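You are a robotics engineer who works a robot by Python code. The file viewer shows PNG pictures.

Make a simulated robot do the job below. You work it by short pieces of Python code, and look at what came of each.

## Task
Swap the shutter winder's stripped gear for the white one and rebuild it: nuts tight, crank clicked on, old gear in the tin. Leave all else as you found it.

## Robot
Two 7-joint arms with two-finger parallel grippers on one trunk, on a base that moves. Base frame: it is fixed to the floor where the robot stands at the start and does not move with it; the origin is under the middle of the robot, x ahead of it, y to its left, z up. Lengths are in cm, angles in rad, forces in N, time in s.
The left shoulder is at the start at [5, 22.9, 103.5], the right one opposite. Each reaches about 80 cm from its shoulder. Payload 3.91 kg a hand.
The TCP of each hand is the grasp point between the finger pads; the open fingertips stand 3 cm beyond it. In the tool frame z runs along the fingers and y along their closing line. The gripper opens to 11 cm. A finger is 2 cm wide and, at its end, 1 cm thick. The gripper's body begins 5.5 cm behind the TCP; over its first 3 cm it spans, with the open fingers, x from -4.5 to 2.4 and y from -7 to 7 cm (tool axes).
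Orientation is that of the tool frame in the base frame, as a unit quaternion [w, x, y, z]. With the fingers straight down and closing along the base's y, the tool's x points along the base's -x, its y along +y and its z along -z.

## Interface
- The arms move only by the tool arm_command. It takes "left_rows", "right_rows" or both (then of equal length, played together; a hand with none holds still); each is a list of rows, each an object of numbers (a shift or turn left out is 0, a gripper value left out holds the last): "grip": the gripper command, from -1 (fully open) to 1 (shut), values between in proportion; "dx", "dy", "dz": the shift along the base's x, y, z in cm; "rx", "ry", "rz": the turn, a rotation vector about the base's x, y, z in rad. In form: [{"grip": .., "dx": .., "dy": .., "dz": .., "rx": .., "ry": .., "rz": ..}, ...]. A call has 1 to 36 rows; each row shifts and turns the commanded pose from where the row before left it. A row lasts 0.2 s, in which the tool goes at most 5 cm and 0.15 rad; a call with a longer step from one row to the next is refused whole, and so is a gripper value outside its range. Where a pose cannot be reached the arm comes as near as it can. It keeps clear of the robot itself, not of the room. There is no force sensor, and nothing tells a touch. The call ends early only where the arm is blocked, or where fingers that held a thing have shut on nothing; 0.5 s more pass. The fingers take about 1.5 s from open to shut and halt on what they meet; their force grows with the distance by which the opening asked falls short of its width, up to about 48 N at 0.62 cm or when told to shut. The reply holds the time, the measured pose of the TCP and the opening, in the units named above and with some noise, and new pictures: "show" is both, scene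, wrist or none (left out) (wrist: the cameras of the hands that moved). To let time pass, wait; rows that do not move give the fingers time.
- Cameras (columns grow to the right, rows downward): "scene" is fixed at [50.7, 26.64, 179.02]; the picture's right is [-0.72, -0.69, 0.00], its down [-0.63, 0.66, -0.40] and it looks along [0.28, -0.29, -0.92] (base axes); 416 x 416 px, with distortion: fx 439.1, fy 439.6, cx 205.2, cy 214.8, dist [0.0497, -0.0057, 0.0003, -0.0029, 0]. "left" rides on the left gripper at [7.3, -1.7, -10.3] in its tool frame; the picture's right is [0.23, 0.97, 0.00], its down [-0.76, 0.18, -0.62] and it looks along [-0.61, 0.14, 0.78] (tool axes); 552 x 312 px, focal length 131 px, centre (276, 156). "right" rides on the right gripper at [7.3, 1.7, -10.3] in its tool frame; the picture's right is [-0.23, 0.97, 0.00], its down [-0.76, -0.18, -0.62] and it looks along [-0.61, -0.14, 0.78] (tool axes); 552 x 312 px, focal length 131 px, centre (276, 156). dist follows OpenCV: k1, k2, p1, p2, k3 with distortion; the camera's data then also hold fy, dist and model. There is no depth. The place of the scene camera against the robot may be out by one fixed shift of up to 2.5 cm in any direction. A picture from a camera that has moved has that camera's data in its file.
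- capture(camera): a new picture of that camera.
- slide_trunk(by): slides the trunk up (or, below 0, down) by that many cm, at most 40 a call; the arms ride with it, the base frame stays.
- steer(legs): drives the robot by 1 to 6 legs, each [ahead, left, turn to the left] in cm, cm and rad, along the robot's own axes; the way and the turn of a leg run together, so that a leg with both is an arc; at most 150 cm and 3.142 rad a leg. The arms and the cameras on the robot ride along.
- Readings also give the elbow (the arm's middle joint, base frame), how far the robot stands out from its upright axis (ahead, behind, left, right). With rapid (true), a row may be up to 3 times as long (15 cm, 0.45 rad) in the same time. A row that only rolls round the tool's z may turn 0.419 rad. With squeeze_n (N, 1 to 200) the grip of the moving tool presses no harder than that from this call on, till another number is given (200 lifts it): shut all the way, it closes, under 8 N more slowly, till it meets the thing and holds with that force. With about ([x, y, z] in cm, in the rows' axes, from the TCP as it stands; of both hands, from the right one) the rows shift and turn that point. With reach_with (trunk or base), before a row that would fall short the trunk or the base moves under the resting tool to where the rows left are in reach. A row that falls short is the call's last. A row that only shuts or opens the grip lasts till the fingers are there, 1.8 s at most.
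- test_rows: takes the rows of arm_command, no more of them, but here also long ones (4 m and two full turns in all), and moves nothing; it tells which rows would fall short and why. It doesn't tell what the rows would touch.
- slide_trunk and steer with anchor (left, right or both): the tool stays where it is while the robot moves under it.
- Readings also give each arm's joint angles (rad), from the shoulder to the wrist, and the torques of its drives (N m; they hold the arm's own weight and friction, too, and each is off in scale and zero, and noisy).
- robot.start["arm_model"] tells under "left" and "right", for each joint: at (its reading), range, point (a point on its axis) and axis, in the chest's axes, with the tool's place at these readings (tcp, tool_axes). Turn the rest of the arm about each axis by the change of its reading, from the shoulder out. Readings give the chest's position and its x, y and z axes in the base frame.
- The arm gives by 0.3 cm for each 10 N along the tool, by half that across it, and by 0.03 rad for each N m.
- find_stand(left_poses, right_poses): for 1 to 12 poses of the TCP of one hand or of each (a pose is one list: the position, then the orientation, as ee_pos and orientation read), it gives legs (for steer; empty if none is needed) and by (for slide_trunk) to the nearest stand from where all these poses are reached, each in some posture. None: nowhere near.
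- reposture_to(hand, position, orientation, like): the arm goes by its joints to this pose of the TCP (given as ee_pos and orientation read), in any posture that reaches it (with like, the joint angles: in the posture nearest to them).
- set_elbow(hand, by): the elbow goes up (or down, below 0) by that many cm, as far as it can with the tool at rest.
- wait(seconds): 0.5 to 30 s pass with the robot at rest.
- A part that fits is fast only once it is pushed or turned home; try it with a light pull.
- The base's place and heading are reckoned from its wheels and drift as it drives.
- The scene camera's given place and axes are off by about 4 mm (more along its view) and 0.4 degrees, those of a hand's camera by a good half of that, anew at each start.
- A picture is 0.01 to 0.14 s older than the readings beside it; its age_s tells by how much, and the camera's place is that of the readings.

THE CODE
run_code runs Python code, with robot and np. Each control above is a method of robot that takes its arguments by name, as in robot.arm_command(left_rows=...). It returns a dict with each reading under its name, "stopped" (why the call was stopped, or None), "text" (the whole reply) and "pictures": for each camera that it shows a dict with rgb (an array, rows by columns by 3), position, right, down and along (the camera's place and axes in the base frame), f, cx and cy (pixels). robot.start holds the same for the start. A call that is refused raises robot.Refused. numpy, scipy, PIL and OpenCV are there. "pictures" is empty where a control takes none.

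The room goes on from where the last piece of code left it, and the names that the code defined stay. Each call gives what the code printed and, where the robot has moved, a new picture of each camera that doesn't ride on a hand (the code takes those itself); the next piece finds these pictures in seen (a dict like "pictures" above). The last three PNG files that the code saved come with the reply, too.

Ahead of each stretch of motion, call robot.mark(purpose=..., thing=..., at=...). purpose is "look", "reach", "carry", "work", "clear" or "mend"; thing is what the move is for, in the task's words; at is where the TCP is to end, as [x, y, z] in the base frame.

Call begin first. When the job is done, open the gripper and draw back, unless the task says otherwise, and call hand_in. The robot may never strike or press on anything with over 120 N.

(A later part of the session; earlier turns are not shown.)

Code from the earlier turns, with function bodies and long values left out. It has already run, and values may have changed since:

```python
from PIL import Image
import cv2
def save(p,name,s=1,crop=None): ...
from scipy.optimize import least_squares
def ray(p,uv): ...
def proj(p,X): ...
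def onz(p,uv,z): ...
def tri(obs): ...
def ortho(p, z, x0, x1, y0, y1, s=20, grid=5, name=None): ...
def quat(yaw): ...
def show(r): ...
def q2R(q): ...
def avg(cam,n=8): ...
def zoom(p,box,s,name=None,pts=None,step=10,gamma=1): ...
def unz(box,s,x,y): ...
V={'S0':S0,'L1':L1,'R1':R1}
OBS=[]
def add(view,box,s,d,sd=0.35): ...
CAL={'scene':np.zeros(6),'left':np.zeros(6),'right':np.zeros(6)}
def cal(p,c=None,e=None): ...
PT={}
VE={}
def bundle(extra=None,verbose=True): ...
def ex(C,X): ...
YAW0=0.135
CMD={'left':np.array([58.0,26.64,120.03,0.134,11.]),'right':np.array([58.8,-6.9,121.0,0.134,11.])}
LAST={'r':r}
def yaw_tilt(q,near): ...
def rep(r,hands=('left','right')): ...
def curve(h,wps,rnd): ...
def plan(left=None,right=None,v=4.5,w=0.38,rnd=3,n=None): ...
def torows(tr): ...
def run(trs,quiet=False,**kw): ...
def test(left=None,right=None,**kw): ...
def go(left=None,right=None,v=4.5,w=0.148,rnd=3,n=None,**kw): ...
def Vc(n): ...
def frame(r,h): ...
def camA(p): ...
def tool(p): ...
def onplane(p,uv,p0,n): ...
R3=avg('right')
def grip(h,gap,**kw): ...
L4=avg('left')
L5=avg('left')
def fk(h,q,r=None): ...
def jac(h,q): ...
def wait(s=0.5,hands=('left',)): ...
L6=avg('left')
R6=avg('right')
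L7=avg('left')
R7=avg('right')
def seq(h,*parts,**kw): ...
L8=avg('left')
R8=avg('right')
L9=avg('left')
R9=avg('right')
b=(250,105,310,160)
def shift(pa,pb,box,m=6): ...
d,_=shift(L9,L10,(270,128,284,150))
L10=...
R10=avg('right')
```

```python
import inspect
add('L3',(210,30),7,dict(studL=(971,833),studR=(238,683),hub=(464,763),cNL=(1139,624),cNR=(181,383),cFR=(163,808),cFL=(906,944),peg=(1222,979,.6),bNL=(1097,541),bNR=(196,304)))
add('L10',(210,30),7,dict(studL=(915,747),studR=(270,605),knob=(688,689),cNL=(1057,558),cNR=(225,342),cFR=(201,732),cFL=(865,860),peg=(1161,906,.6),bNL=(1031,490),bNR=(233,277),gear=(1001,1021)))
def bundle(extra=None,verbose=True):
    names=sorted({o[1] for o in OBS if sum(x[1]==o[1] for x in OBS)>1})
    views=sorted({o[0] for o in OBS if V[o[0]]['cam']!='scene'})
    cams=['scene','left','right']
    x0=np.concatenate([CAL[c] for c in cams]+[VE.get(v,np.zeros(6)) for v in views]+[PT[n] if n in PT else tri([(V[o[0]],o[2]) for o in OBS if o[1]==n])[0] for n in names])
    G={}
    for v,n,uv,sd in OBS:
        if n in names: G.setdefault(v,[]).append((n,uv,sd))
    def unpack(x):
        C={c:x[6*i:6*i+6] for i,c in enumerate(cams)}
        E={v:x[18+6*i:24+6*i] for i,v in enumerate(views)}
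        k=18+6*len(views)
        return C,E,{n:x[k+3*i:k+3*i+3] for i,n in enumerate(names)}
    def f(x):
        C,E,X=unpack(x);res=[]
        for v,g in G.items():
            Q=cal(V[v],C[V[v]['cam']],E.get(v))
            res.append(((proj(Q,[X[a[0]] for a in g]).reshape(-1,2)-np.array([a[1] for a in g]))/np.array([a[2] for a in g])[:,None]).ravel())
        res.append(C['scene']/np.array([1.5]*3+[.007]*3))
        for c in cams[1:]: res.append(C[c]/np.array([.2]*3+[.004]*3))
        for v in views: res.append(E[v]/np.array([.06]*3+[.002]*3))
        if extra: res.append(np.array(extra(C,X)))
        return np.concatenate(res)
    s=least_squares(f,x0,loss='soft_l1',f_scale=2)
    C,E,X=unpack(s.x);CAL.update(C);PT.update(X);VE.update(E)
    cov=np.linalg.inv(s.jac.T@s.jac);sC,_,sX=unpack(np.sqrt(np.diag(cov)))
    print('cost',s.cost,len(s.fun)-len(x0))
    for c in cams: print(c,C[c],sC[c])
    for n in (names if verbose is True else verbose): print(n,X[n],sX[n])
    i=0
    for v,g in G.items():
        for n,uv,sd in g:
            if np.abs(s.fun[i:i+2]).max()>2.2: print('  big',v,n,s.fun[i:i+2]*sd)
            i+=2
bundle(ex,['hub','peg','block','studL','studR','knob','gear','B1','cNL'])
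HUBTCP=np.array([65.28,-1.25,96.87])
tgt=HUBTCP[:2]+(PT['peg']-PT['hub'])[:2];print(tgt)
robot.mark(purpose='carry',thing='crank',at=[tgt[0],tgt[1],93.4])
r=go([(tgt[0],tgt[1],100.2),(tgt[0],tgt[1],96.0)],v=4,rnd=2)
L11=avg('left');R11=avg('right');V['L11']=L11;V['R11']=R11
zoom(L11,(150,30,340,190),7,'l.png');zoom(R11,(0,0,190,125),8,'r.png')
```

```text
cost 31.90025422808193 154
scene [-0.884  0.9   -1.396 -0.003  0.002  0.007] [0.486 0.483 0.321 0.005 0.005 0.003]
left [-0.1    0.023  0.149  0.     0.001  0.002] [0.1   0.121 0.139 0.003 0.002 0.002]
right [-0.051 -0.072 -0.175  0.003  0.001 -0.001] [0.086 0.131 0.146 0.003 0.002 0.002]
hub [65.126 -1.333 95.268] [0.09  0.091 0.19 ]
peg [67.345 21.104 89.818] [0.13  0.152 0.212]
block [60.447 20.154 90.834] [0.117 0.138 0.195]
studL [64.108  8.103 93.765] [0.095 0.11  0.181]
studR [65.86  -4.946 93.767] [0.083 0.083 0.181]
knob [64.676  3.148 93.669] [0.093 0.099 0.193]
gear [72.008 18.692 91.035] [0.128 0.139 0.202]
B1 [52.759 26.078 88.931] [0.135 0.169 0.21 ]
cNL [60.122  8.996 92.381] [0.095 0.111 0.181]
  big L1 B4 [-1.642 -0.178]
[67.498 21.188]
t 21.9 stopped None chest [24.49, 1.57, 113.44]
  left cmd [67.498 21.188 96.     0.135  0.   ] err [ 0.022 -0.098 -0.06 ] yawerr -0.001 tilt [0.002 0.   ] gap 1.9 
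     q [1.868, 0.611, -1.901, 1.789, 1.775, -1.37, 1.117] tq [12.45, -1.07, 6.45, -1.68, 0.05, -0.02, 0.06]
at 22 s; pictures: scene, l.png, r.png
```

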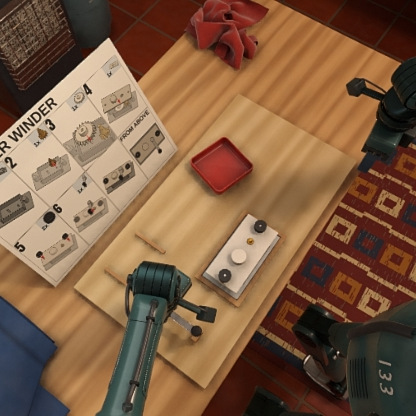

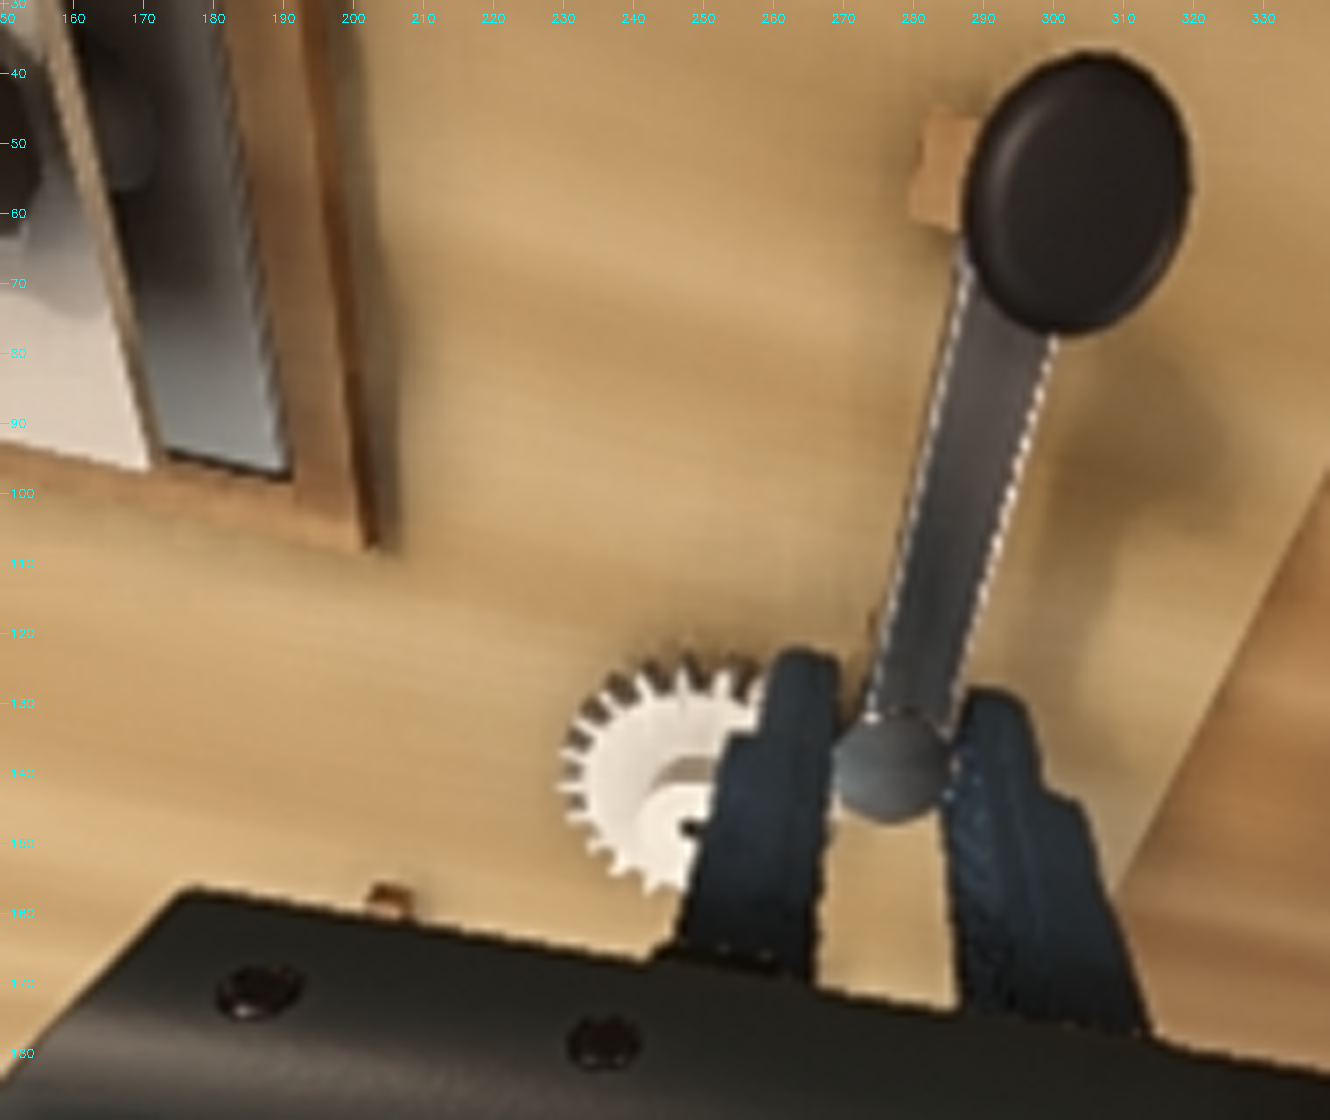

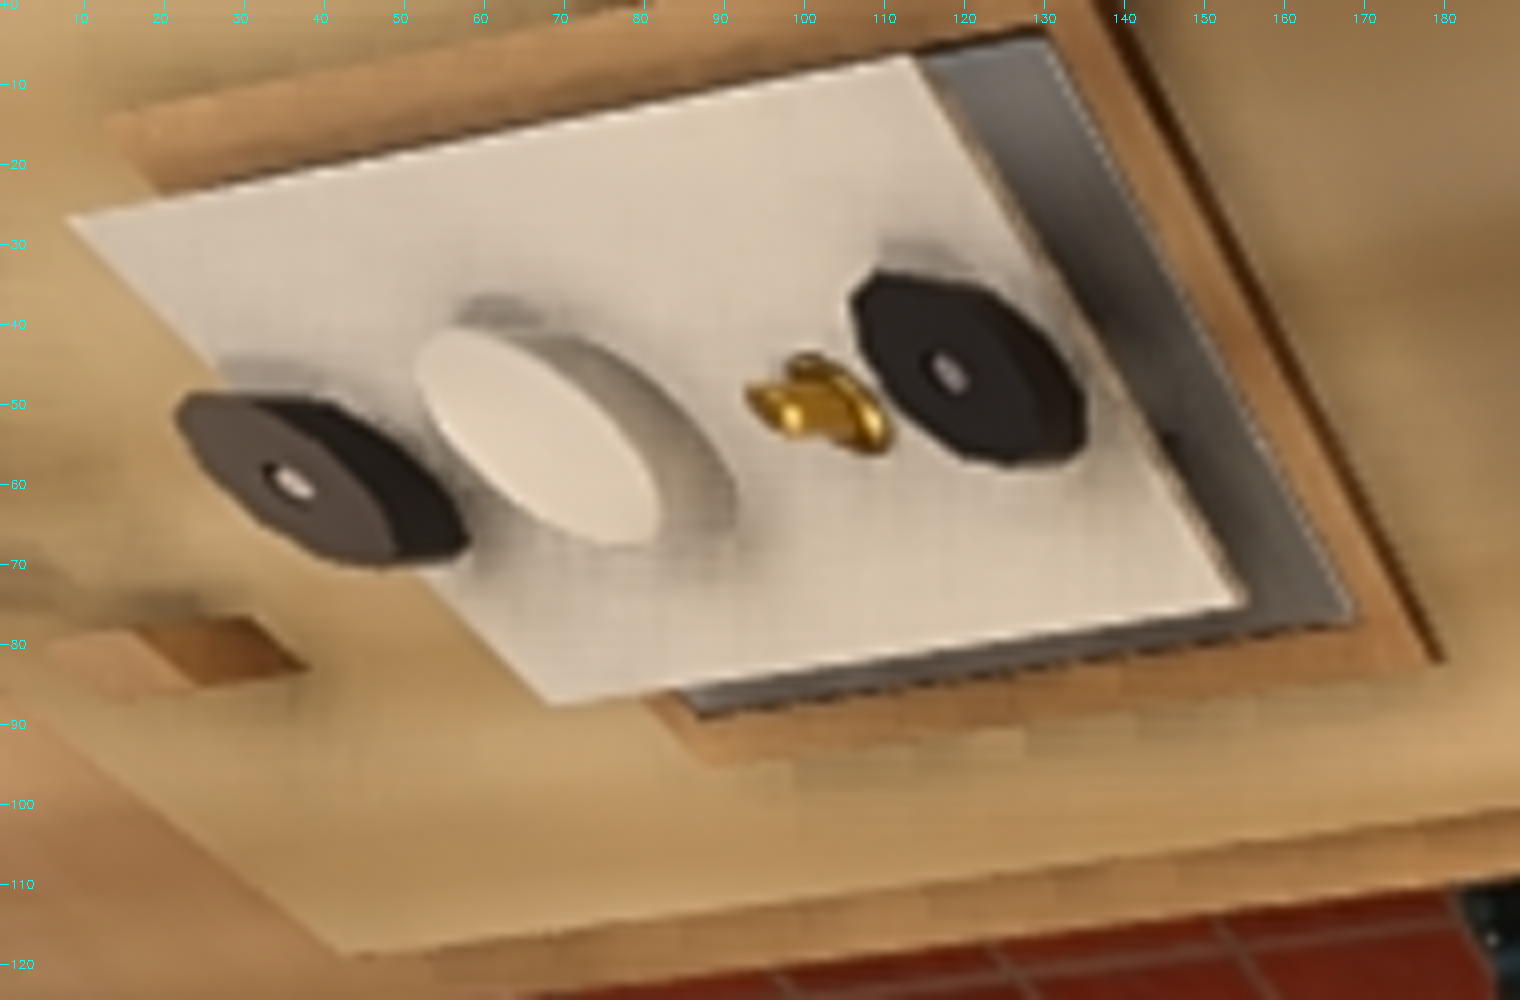

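```python
add('L11',(150,30),7,dict(cFL=(151,472),bFL=(288,472),gear=(692,829)))
add('R11',(0,0),8,dict(studL=(295,481),studR=(949,372),knob=(538,435),cNL=(553,706),cNR=(1238,600),cFR=(906,56),cFL=(64,216),block=(118,665,.6),bNL=(700,711,.6),bNR=(1353,618),bFR=(1037,38),B1=(345,957)),sd=.5)
bundle(ex,['hub','peg','block','studL','studR','knob','gear','B1','cNL'])
Q=Vc('L11');hubuv=unz((150,30),7,892,768)
dz=Vc('L3')['position'][2]-0.17-PT['hub'][2]
print(onz(Q,hubuv,Q['position'][2]-dz),proj(Q,PT['peg']),proj(Q,[*PT['peg'][:2],88.95]))
print(onz(Q,unz((150,30),7,929,103),PT['block'][2]),onz(Q,unz((150,30),7,909,217),PT['block'][2]))
S11=avg('scene')
zoom(S11,(240,231,262,253),30,'s.png')
zoom(R11,(88,38,118,62),30,'r.png')
```

```text
cost 40.072894156526914 183
scene [-0.828  0.858 -1.42  -0.003  0.002  0.009] [0.476 0.476 0.297 0.005 0.005 0.003]
left [-0.093  0.01   0.124 -0.001  0.     0.003] [0.094 0.117 0.135 0.003 0.002 0.002]
right [-0.053 -0.069 -0.158  0.004  0.001  0.001] [0.076 0.126 0.141 0.003 0.002 0.002]
hub [65.132 -1.344 95.286] [0.083 0.081 0.181]
peg [67.395 21.094 89.844] [0.119 0.134 0.202]
block [60.491 20.152 90.857] [0.106 0.121 0.183]
studL [64.127  8.09  93.793] [0.086 0.096 0.17 ]
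studR [65.852 -4.956 93.796] [0.074 0.075 0.17 ]
knob [64.722  3.151 93.727] [0.084 0.088 0.177]
gear [72.046 18.655 91.08 ] [0.116 0.116 0.188]
B1 [52.798 26.081 88.944] [0.121 0.152 0.197]
cNL [60.144  8.99  92.4  ] [0.086 0.095 0.169]
  big L1 B4 [-1.654 -0.209]
  big R11 knob [0.538 1.106]
[67.411 21.118 94.397] [276.449 120.86 ] [276.391 118.127]
[60.051 18.831 90.857] [61.236 19.029 90.857]
at 22 s; pictures: s.png, r.png
```

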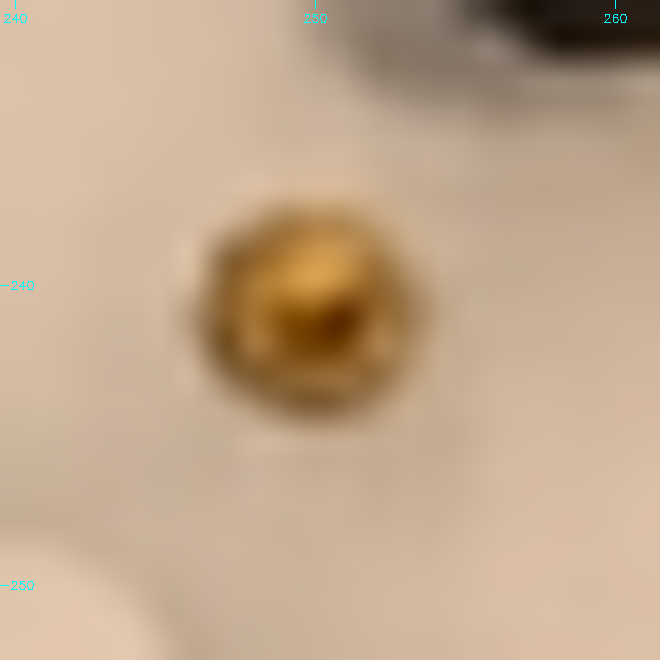

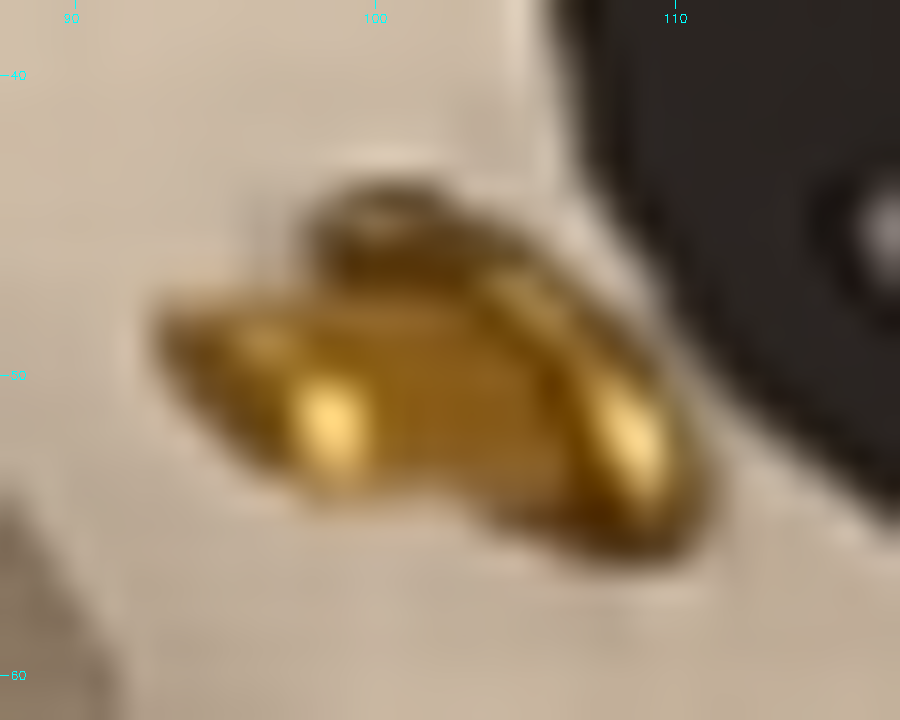

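```python
def force(h,r,r0):
    J=jac(h,r[h+'_joint angles']);d=np.array(r[h+'_joint torques'])-np.array(r0[h+'_joint torques'])
    w=1/np.array([.35,.35,.3,.25,.1,.1,.05])
    F=np.linalg.lstsq(J[:,:3]*w[:,None],d*w,rcond=None)[0]
    return -F   # force on the tool
robot.mark(purpose='carry',thing='crank',at=[67.5,21.17,93.3])
r0=LAST['r']
r=go([(67.49,21.17,93.75)],v=0.9);print(force('left',r,r0))
if force('left',r,r0)[2]<5:
    r=go([(None,None,93.3)],v=0.3);print(force('left',r,r0))
L12=avg('left');V['L12']=L12;print(shift(L11,L12,(270,128,284,150)),shift(L11,L12,(290,40,320,78)))
zoom(L12,(150,20,340,190),7,'l.png')
```

```text
t 23.1 stopped None chest [24.49, 1.57, 113.43]
  left cmd [67.49  21.17  93.75   0.135  0.   ] err [-0.01 -0.07 -0.04] yawerr -0.001 tilt [-0.     0.004] gap 1.9 
     q [1.841, 0.604, -1.937, 1.792, 1.749, -1.323, 1.126] tq [12.6, 0.28, 6.37, -2.08, -0.36, -0.02, 0.0]
[-1.543 -1.496  0.208]
t 23.8 stopped None chest [24.46, 1.55, 113.44]
  left cmd [67.49  21.17  93.3    0.135  0.   ] err [-0.06 -0.06  0.2 ] yawerr -0.001 tilt [-0.     0.004] gap 1.9 
     q [1.834, 0.604, -1.937, 1.791, 1.745, -1.319, 1.122] tq [11.66, -0.07, 5.5, -2.52, -0.55, 0.02, 0.07]
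[-2.732 -1.745  3.225]
(array([-0.125,  0.375]), 0.8748342990875244) (array([-0.25,  0.75]), 0.9508205056190491)
at 24 s; pictures: scene, l.png
```

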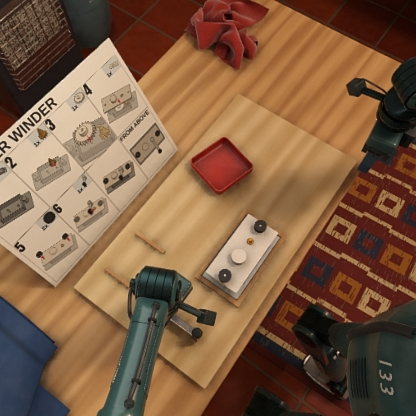

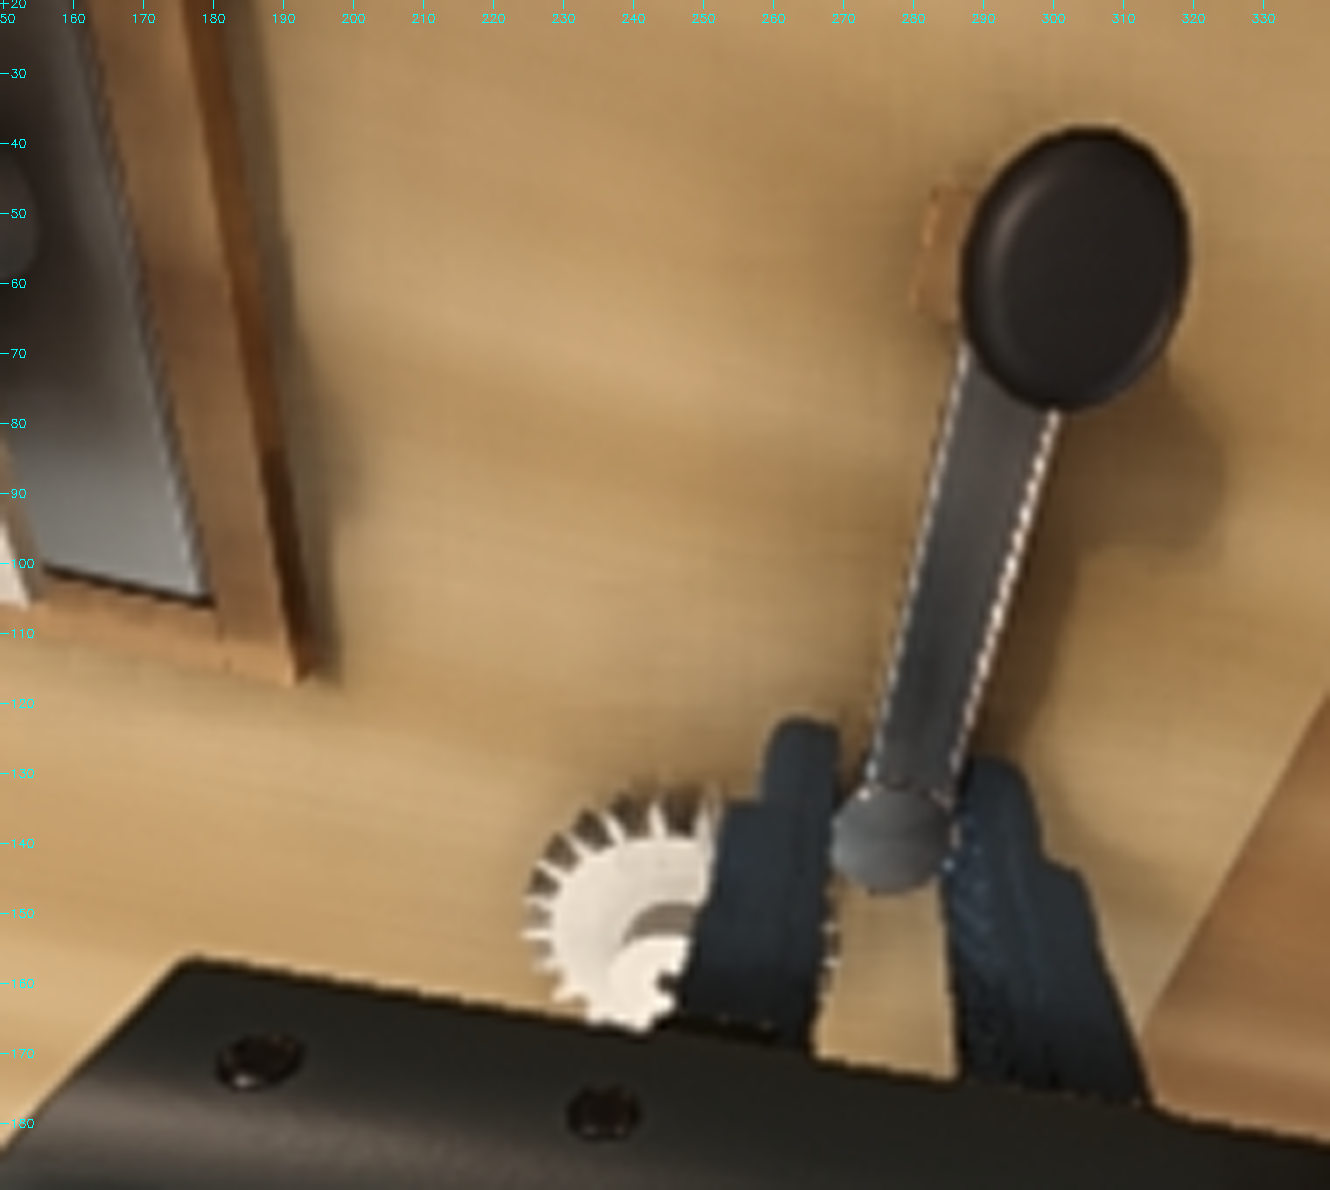

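```python
CRANKREST=np.array([67.46,21.11,93.52])
ims=[]
for n in ('studL','studR'):
    c=PT[n];ims.append(np.hstack([ortho(Vc(v),93.7,c[0]-2.5,c[0]+2.5,c[1]-2.5,c[1]+2.5,70,1)[:350,:350] for v in ('L3','L10','R11','S0')]))
im=np.vstack(ims);Image.fromarray((255*(im/255)**.6).astype(np.uint8)).save('n.png')
```

```text
at 24 s; pictures: n.png
```

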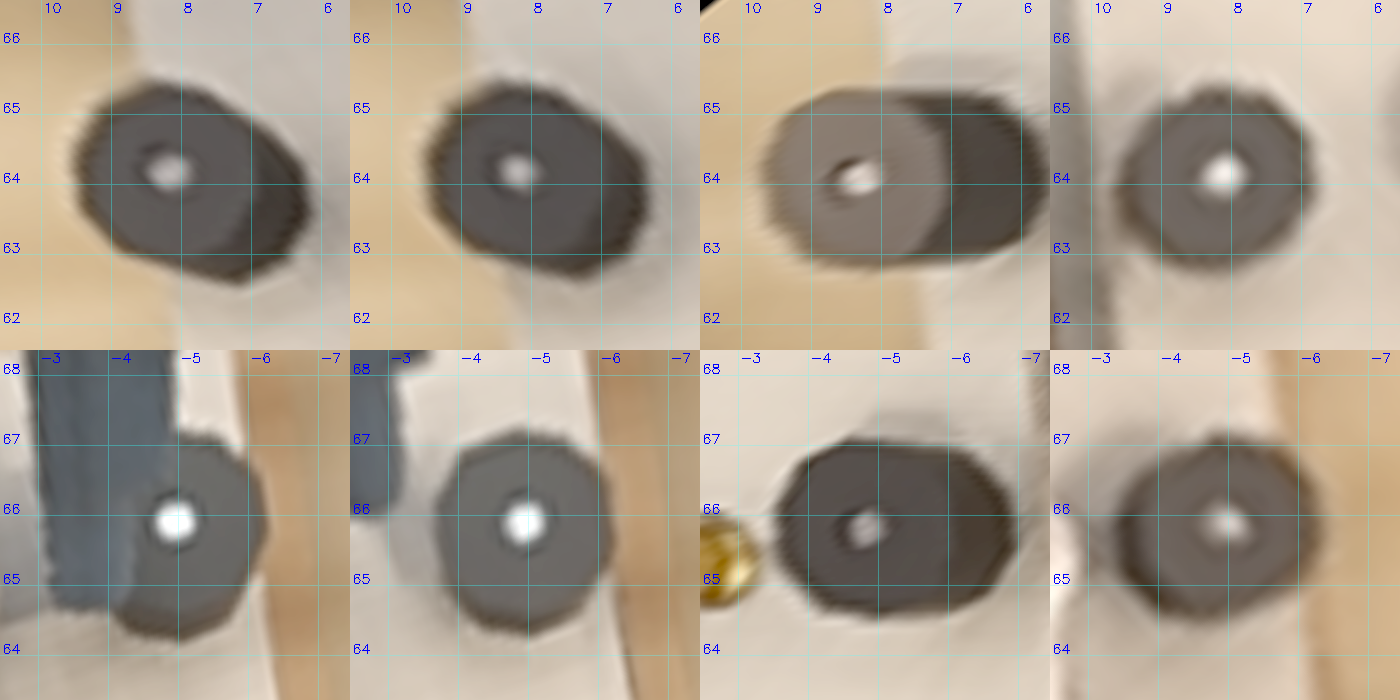

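```python
robot.mark(purpose='clear',thing='crank',at=[67.5,21.17,99.5])
r=seq('left',('g',3.3),('h',1))
L13=avg('left');V['L13']=L13;print(shift(L12,L13,(272,130,282,150)),shift(L12,L13,(290,40,320,78)))
NL=PT['studL'].copy();NR=PT['studR'].copy()
robot.mark(purpose='reach',thing='left nut',at=[NL[0],NL[1],95.8])
W_=[(67.49,21.17,97.5,YAW0,3.3),(66.5,18,101,-1.0,3.8),(NL[0],NL[1]+1,100.5,-3.7,3.8),(NL[0],NL[1],98.3,-4.07,3.8)]
test(W_,w=.148)
r=go(W_,rnd=1.5);print(r['text'])
L14=avg('left');V['L14']=L14;R14=avg('right');V['R14']=R14
zoom(L14,(180,20,400,180),7,'l.png');zoom(R14,(0,0,190,125),8,'r.png')
```

```text
t 24.6 stopped None chest [24.48, 1.57, 113.44]
  left cmd [67.49  21.17  93.3    0.135  3.3  ] err [-0.03 -0.04  0.01] yawerr -0.001 tilt [-0.002  0.004] gap 3.29 
     q [1.831, 0.604, -1.939, 1.789, 1.742, -1.318, 1.122] tq [11.94, -1.11, 6.3, -1.41, 0.03, 0.02, 0.05]
(array([ 0.5, -2. ]), 0.7290918231010437) (array([-1.125,  0.   ]), 0.9901593923568726)
30 rows every row is in reach
t 31.2 stopped None chest [24.48, 1.57, 113.42]
  left cmd [64.127  8.09  98.3   -4.07   3.8  ] err [-0.077  0.1    0.03 ] yawerr -0.001 tilt [0.001 0.006] gap 3.62 
     q [1.696, 0.318, -1.59, 1.78, 1.696, -1.567, -2.74] tq [11.68, 0.58, 6.65, -1.32, 0.1, 0.03, 0.06]
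t: 31.2
left_ee_pos: [64.05, 8.19, 98.33]
left_orientation: [0.001, 0.894, -0.448, -0.003]
left_finger_gap: 3.62
left_joint angles: [1.696, 0.318, -1.59, 1.78, 1.696, -1.567, -2.74]
left_joint torques: [11.68, 0.58, 6.65, -1.32, 0.1, 0.03, 0.06]
left_elbow: [54.97, 36.8, 117.27]
right_ee_pos: [58.03, -26.78, 106.95]
right_orientation: [-0.001, 0.993, 0.121, -0.001]
right_finger_gap: 5.0
right_joint angles: [2.321, 1.45, -1.861, 2.281, -1.196, 1.854, 0.763]
right_joint torques: [5.09, -5.32, 5.06, -1.77, -0.04, -0.03, 0.01]
right_elbow: [41.01, -49.86, 116.98]
left joints allow a turn about the tool's z of: [0.175, -6.283]
trunk travel left (down, up): [-35.4, 14.9]
robot x, y, heading: [24.34, 1.78, 0.135]
stands out: [47.6, 29.5, 35.7, 59.8]
chest position: [24.48, 1.57, 113.42]
chest axes: [[0.991, 0.1336, 0.0], [-0.1336, 0.991, 0.0001], [0.0, -0.0001, 1.0]]
at 31 s; pictures: scene, l.png, r.png
```

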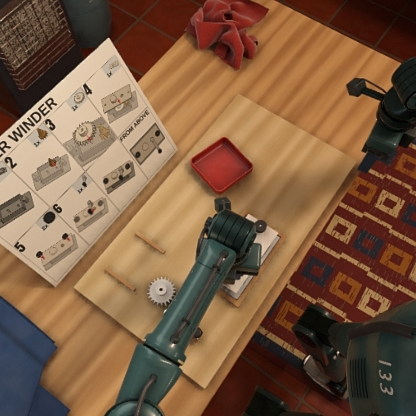

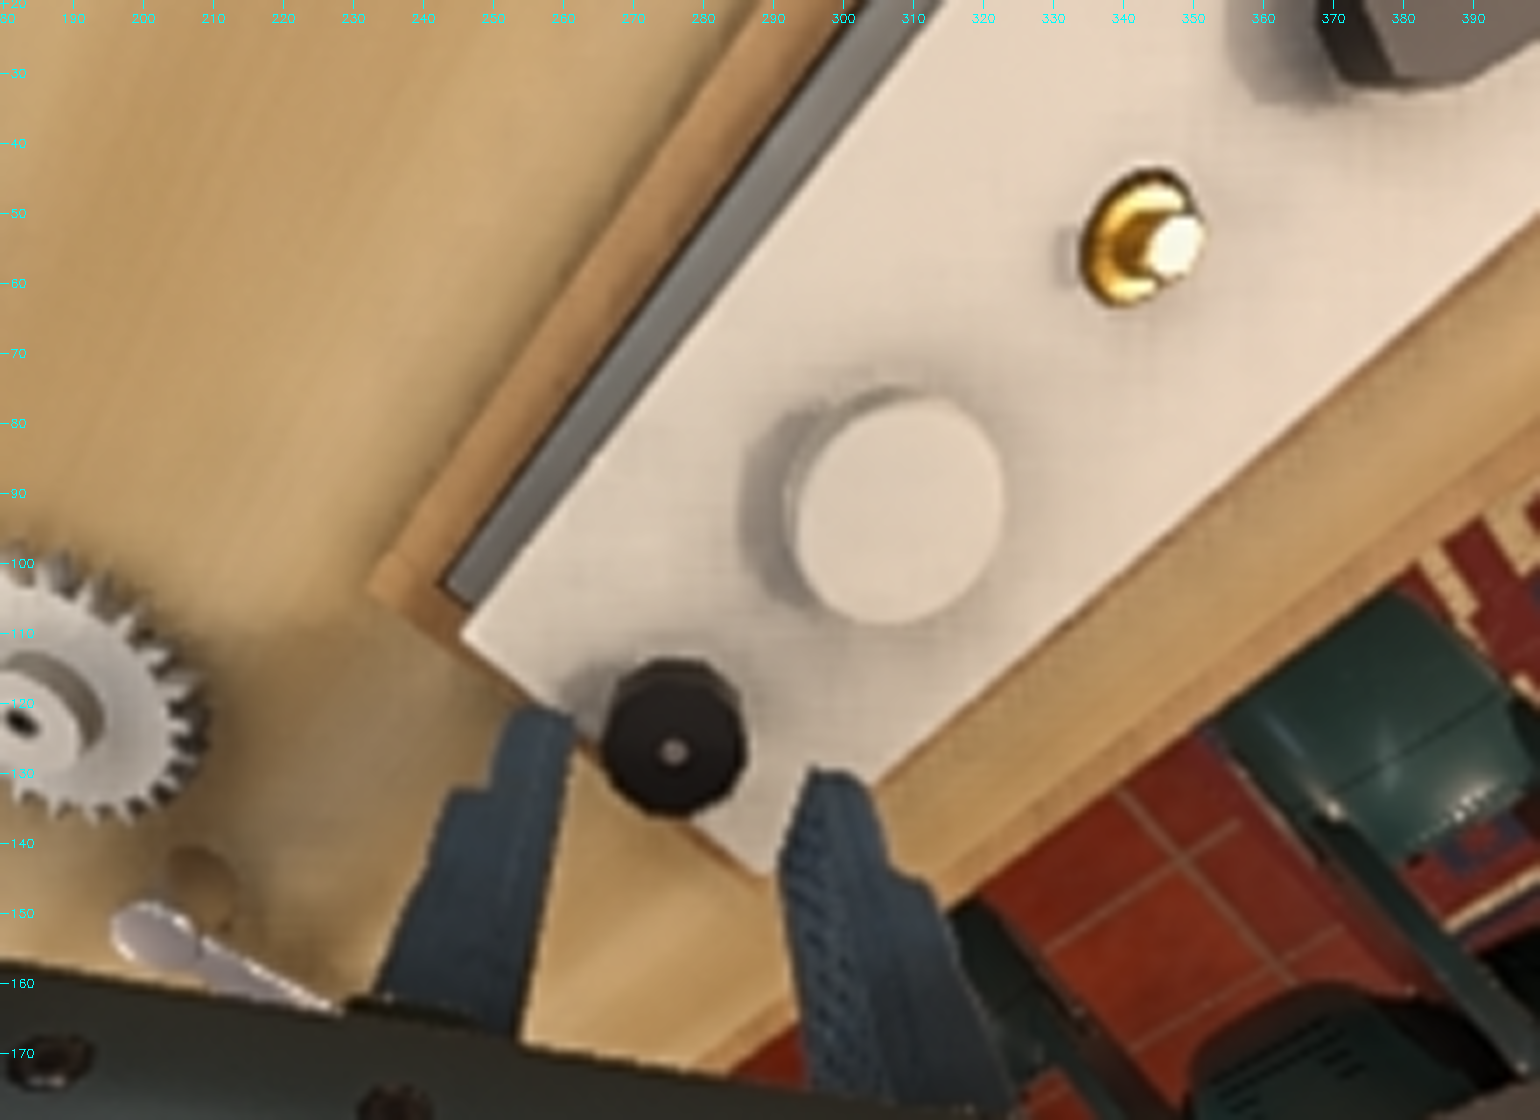

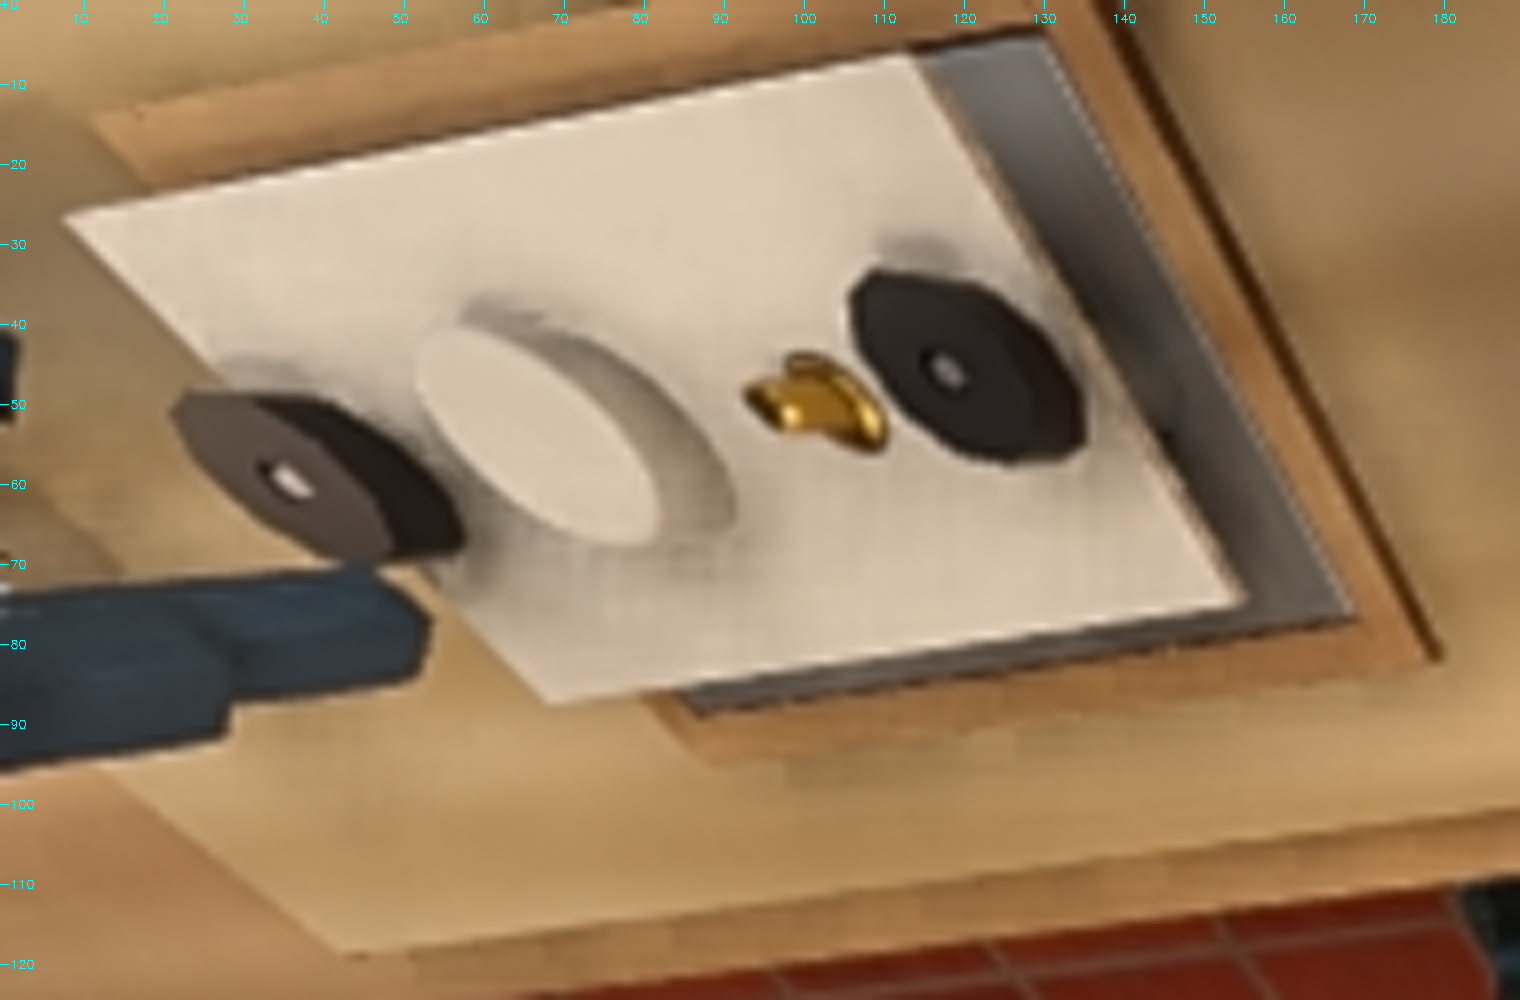

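```python
add('L14',(180,20),7,dict(studL=(674,752),knob=(899,510),cFL=(460,635),cNL=(765,877),bFL=(446,582),gear=(19,722),shaft=(1173,247)))
add('R11',(88,38),30,dict(shaft=(245,385,.8)))
add('S0',(240,231),30,dict(shaft=(318,268,.6)))
bundle(ex,['hub','shaft','studL','studR','knob','gear','B1','cNL'])
def gam(im,g): return (255*(im/255)**g).astype(np.uint8)
def oc(Q,c,z,h=2.5,s=100,grid=1): 
    n=int(2*h*s);return ortho(Q,z,c[0]-h,c[0]+h,c[1]-h,c[1]+h,s,grid)[:n,:n]
Image.fromarray(np.hstack([gam(oc(Vc('L14'),PT['studL'],93.85,2,150),.6),gam(oc(Vc('L14'),PT['hub'],PT['shaft'][2],1,300),2)])).save('n.png')
def vtool(n):
    p=V[n];q=cal(p,np.zeros(6),VE[n]);return tool(q)
print(vtool('L14'))
```

```text
cost 46.51332018040058 198
scene [-0.899  0.828 -1.379 -0.003  0.002  0.01 ] [0.465 0.464 0.277 0.005 0.005 0.003]
left [-0.128  0.052  0.161 -0.001 -0.     0.004] [0.054 0.109 0.129 0.002 0.002 0.002]
right [-0.044 -0.083 -0.17   0.003 -0.     0.001] [0.075 0.126 0.14  0.003 0.002 0.002]
hub [65.186 -1.365 95.288] [0.057 0.048 0.179]
shaft [65.331 -1.219 93.619] [0.051 0.056 0.179]
studL [64.181  8.081 93.801] [0.048 0.05  0.166]
studR [65.9   -4.977 93.803] [0.047 0.045 0.166]
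knob [64.838  3.128 93.64 ] [0.049 0.046 0.172]
gear [72.115 18.619 91.082] [0.067 0.067 0.178]
B1 [52.882 26.066 88.947] [0.079 0.112 0.192]
cNL [60.203  8.971 92.408] [0.048 0.05  0.165]
  big L1 B4 [-1.673 -0.219]
(array([64.029,  8.131, 98.244]), array([[ 0.599, -0.801, -0.005],
       [-0.801, -0.599,  0.002],
       [-0.004,  0.003, -1.   ]]))
at 31 s; pictures: n.png
```

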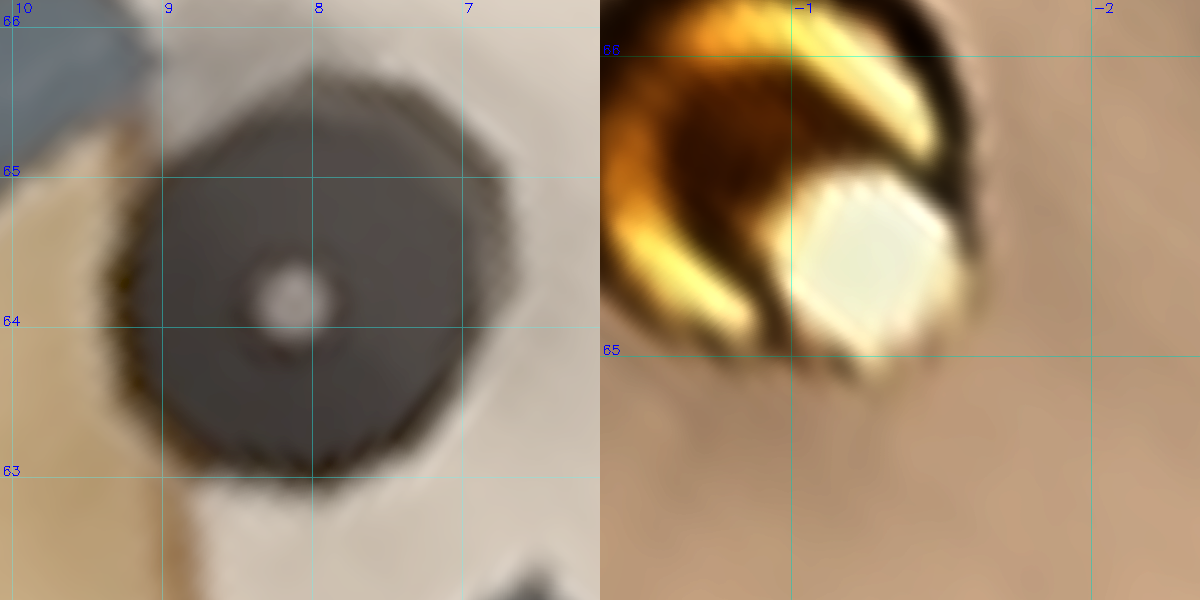

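```python
robot.mark(purpose='reach',thing='left nut',at=[64.19,8.1,95.75])
r=go([(64.23,8.06,95.75,-3.93,3.62)],v=1.5)
L15=avg('left');V['L15']=L15;R15=avg('right');r15=r
r=seq('left',('g',0),('h',1));print(force('left',r,r15))
L16=avg('left');V['L16']=L16;R16=avg('right');r16=r
b=(0,25,100,100)
Image.fromarray(np.hstack([zoom(p,b,7,gamma=.7) for p in (R15,R16)])).save('r.png')
b=(240,100,315,160)
Image.fromarray(np.hstack([zoom(p,b,10,gamma=.7) for p in (L15,L16)])).save('l.png')
```

```text
t 32.2 stopped None chest [24.48, 1.58, 113.42]
  left cmd [64.23  8.06 95.75 -3.93  3.62] err [-0.01 -0.1  -0.03] yawerr 0.004 tilt [0.003 0.003] gap 3.62 
     q [1.658, 0.312, -1.625, 1.782, 1.648, -1.531, -2.594] tq [12.32, -0.21, 6.61, -0.97, -0.02, 0.06, 0.05]
t 33.2 stopped None chest [24.49, 1.58, 113.41]
  left cmd [64.23  8.06 95.75 -3.93  0.  ] err [ 0.01 -0.09 -0.02] yawerr 0.004 tilt [0.005 0.002] gap 2.46 
     q [1.658, 0.312, -1.625, 1.782, 1.648, -1.531, -2.594] tq [11.88, -0.68, 6.23, -0.91, 0.2, -0.03, 0.11]
[ 1.015 -0.057  0.841]
at 33 s; pictures: scene, r.png, l.png
```

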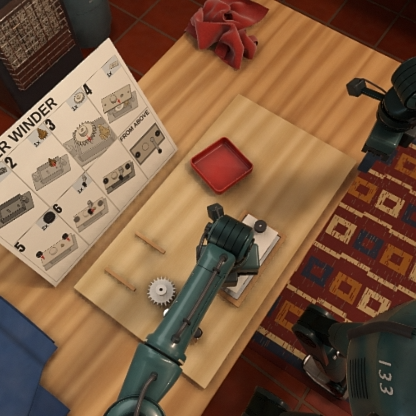

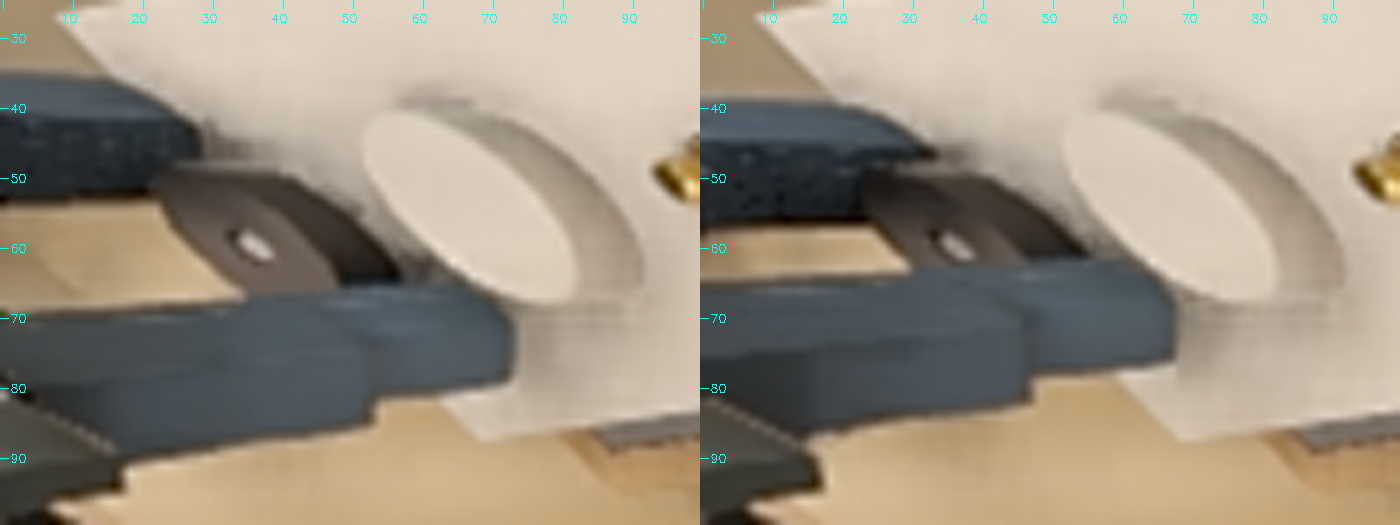

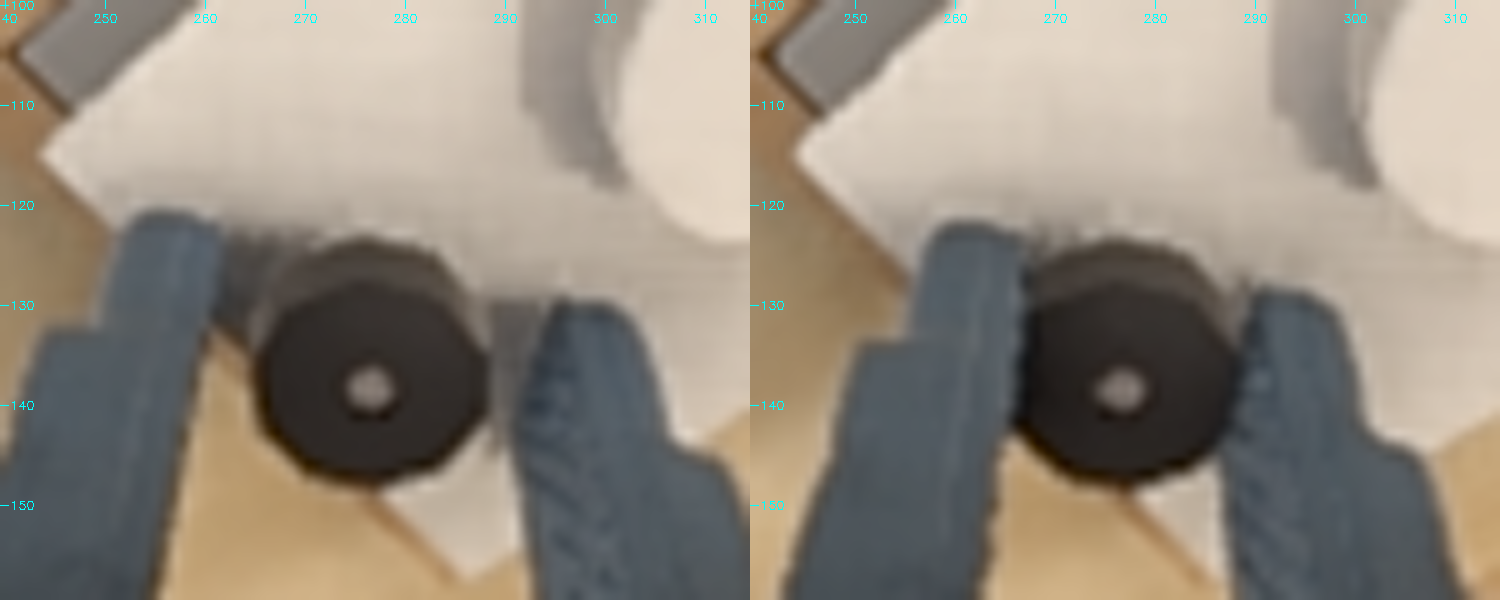

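```python
robot.mark(purpose='work',thing='left nut',at=[64.2,8.08,95.85])
r=go([(None,8.08,95.80,-3.93+2.094)]);print(force('left',r,r16))
L17=avg('left');V['L17']=L17;R17=avg('right')
b=(0,25,100,100)
Image.fromarray(np.hstack([zoom(p,b,7,gamma=.7) for p in (R16,R17)])).save('r.png')
b=(240,100,315,160)
Image.fromarray(np.hstack([zoom(p,b,10,gamma=.7) for p in (L16,L17)])).save('l.png')
```

```text
t 36.9 stopped None chest [24.46, 1.57, 113.44]
  left cmd [64.23   8.08  95.8   -1.836  0.   ] err [-0.04  0.06 -0.01] yawerr 0.004 tilt [0.    0.003] gap 2.46 
     q [1.724, 0.311, -1.698, 1.784, 1.702, -1.464, -0.513] tq [11.32, -0.4, 5.33, -1.03, 0.22, 0.11, 0.11]
[-0.41   0.253  2.393]
at 37 s; pictures: scene, r.png, l.png
```

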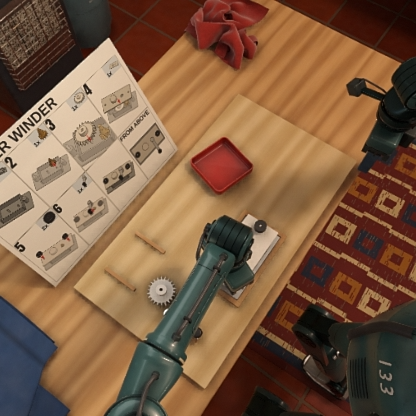

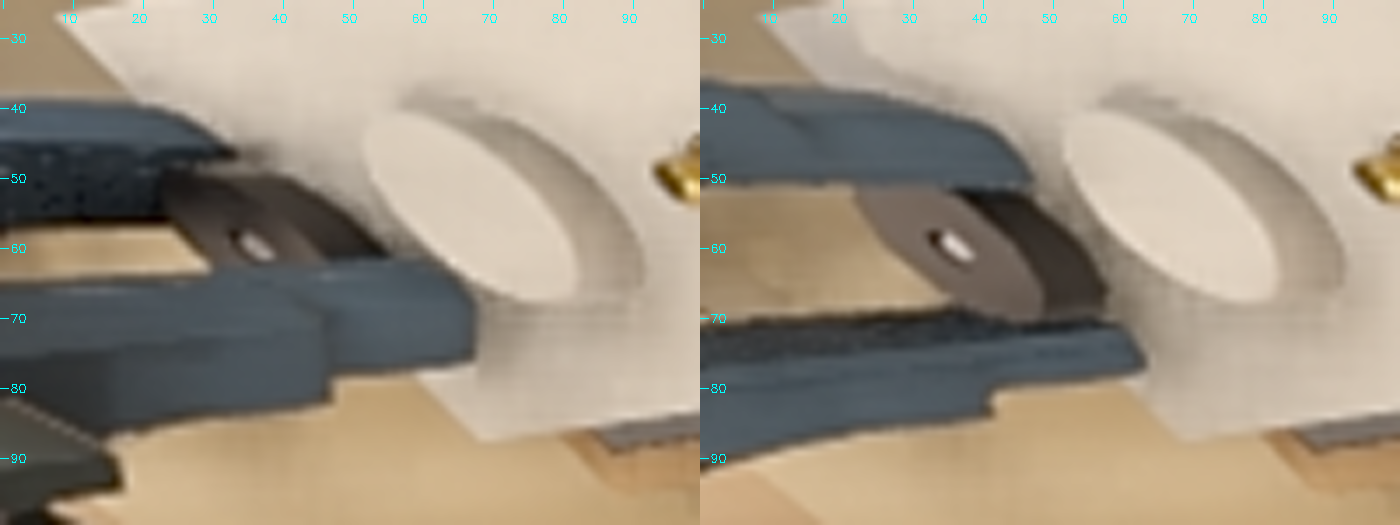

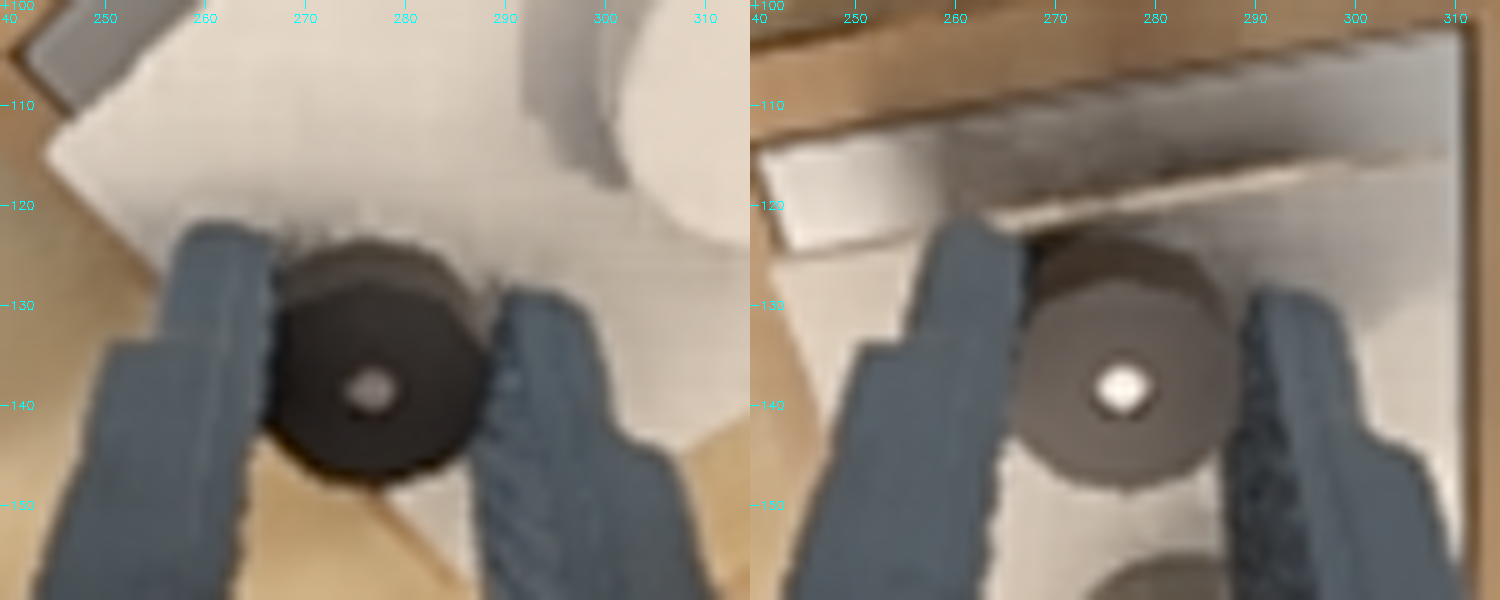

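```python
def roll(h,yaw,dz=0,w=0.4,**kw):
    t=plan(**{h:[(None,None,CMD[h][2]+dz,yaw)]},w=w)
    return run(t,**kw)
try:
    r=roll('left',1.306,0.06);print('roll with dz ok')
except robot.Refused as e:
    print(e);r=roll('left',1.306)
print(force('left',r,r16))
L18=avg('left');V['L18']=L18;R18=avg('right')
b=(10,35,70,85)
Image.fromarray(np.hstack([zoom(p,b,8,gamma=.7) for p in (R14,R17,R18)])).save('r.png')
b=(250,110,305,160)
Image.fromarray(np.hstack([zoom(p,b,9,gamma=.7) for p in (L16,L17,L18)])).save('l.png')
```

```text
t 39.1 stopped None chest [24.48, 1.56, 113.4]
  left cmd [64.23   8.08  95.86   1.306  0.   ] err [ 0.01 -0.08  0.11] yawerr 0.004 tilt [-0.001 -0.006] gap 2.46 
     q [1.857, 0.288, -1.841, 1.792, 1.799, -1.332, 2.616] tq [11.97, 0.66, 5.6, -1.81, 0.13, -0.16, 0.04]
roll with dz ok
[-1.148 -1.517  0.229]
at 39 s; pictures: scene, r.png, l.png
```

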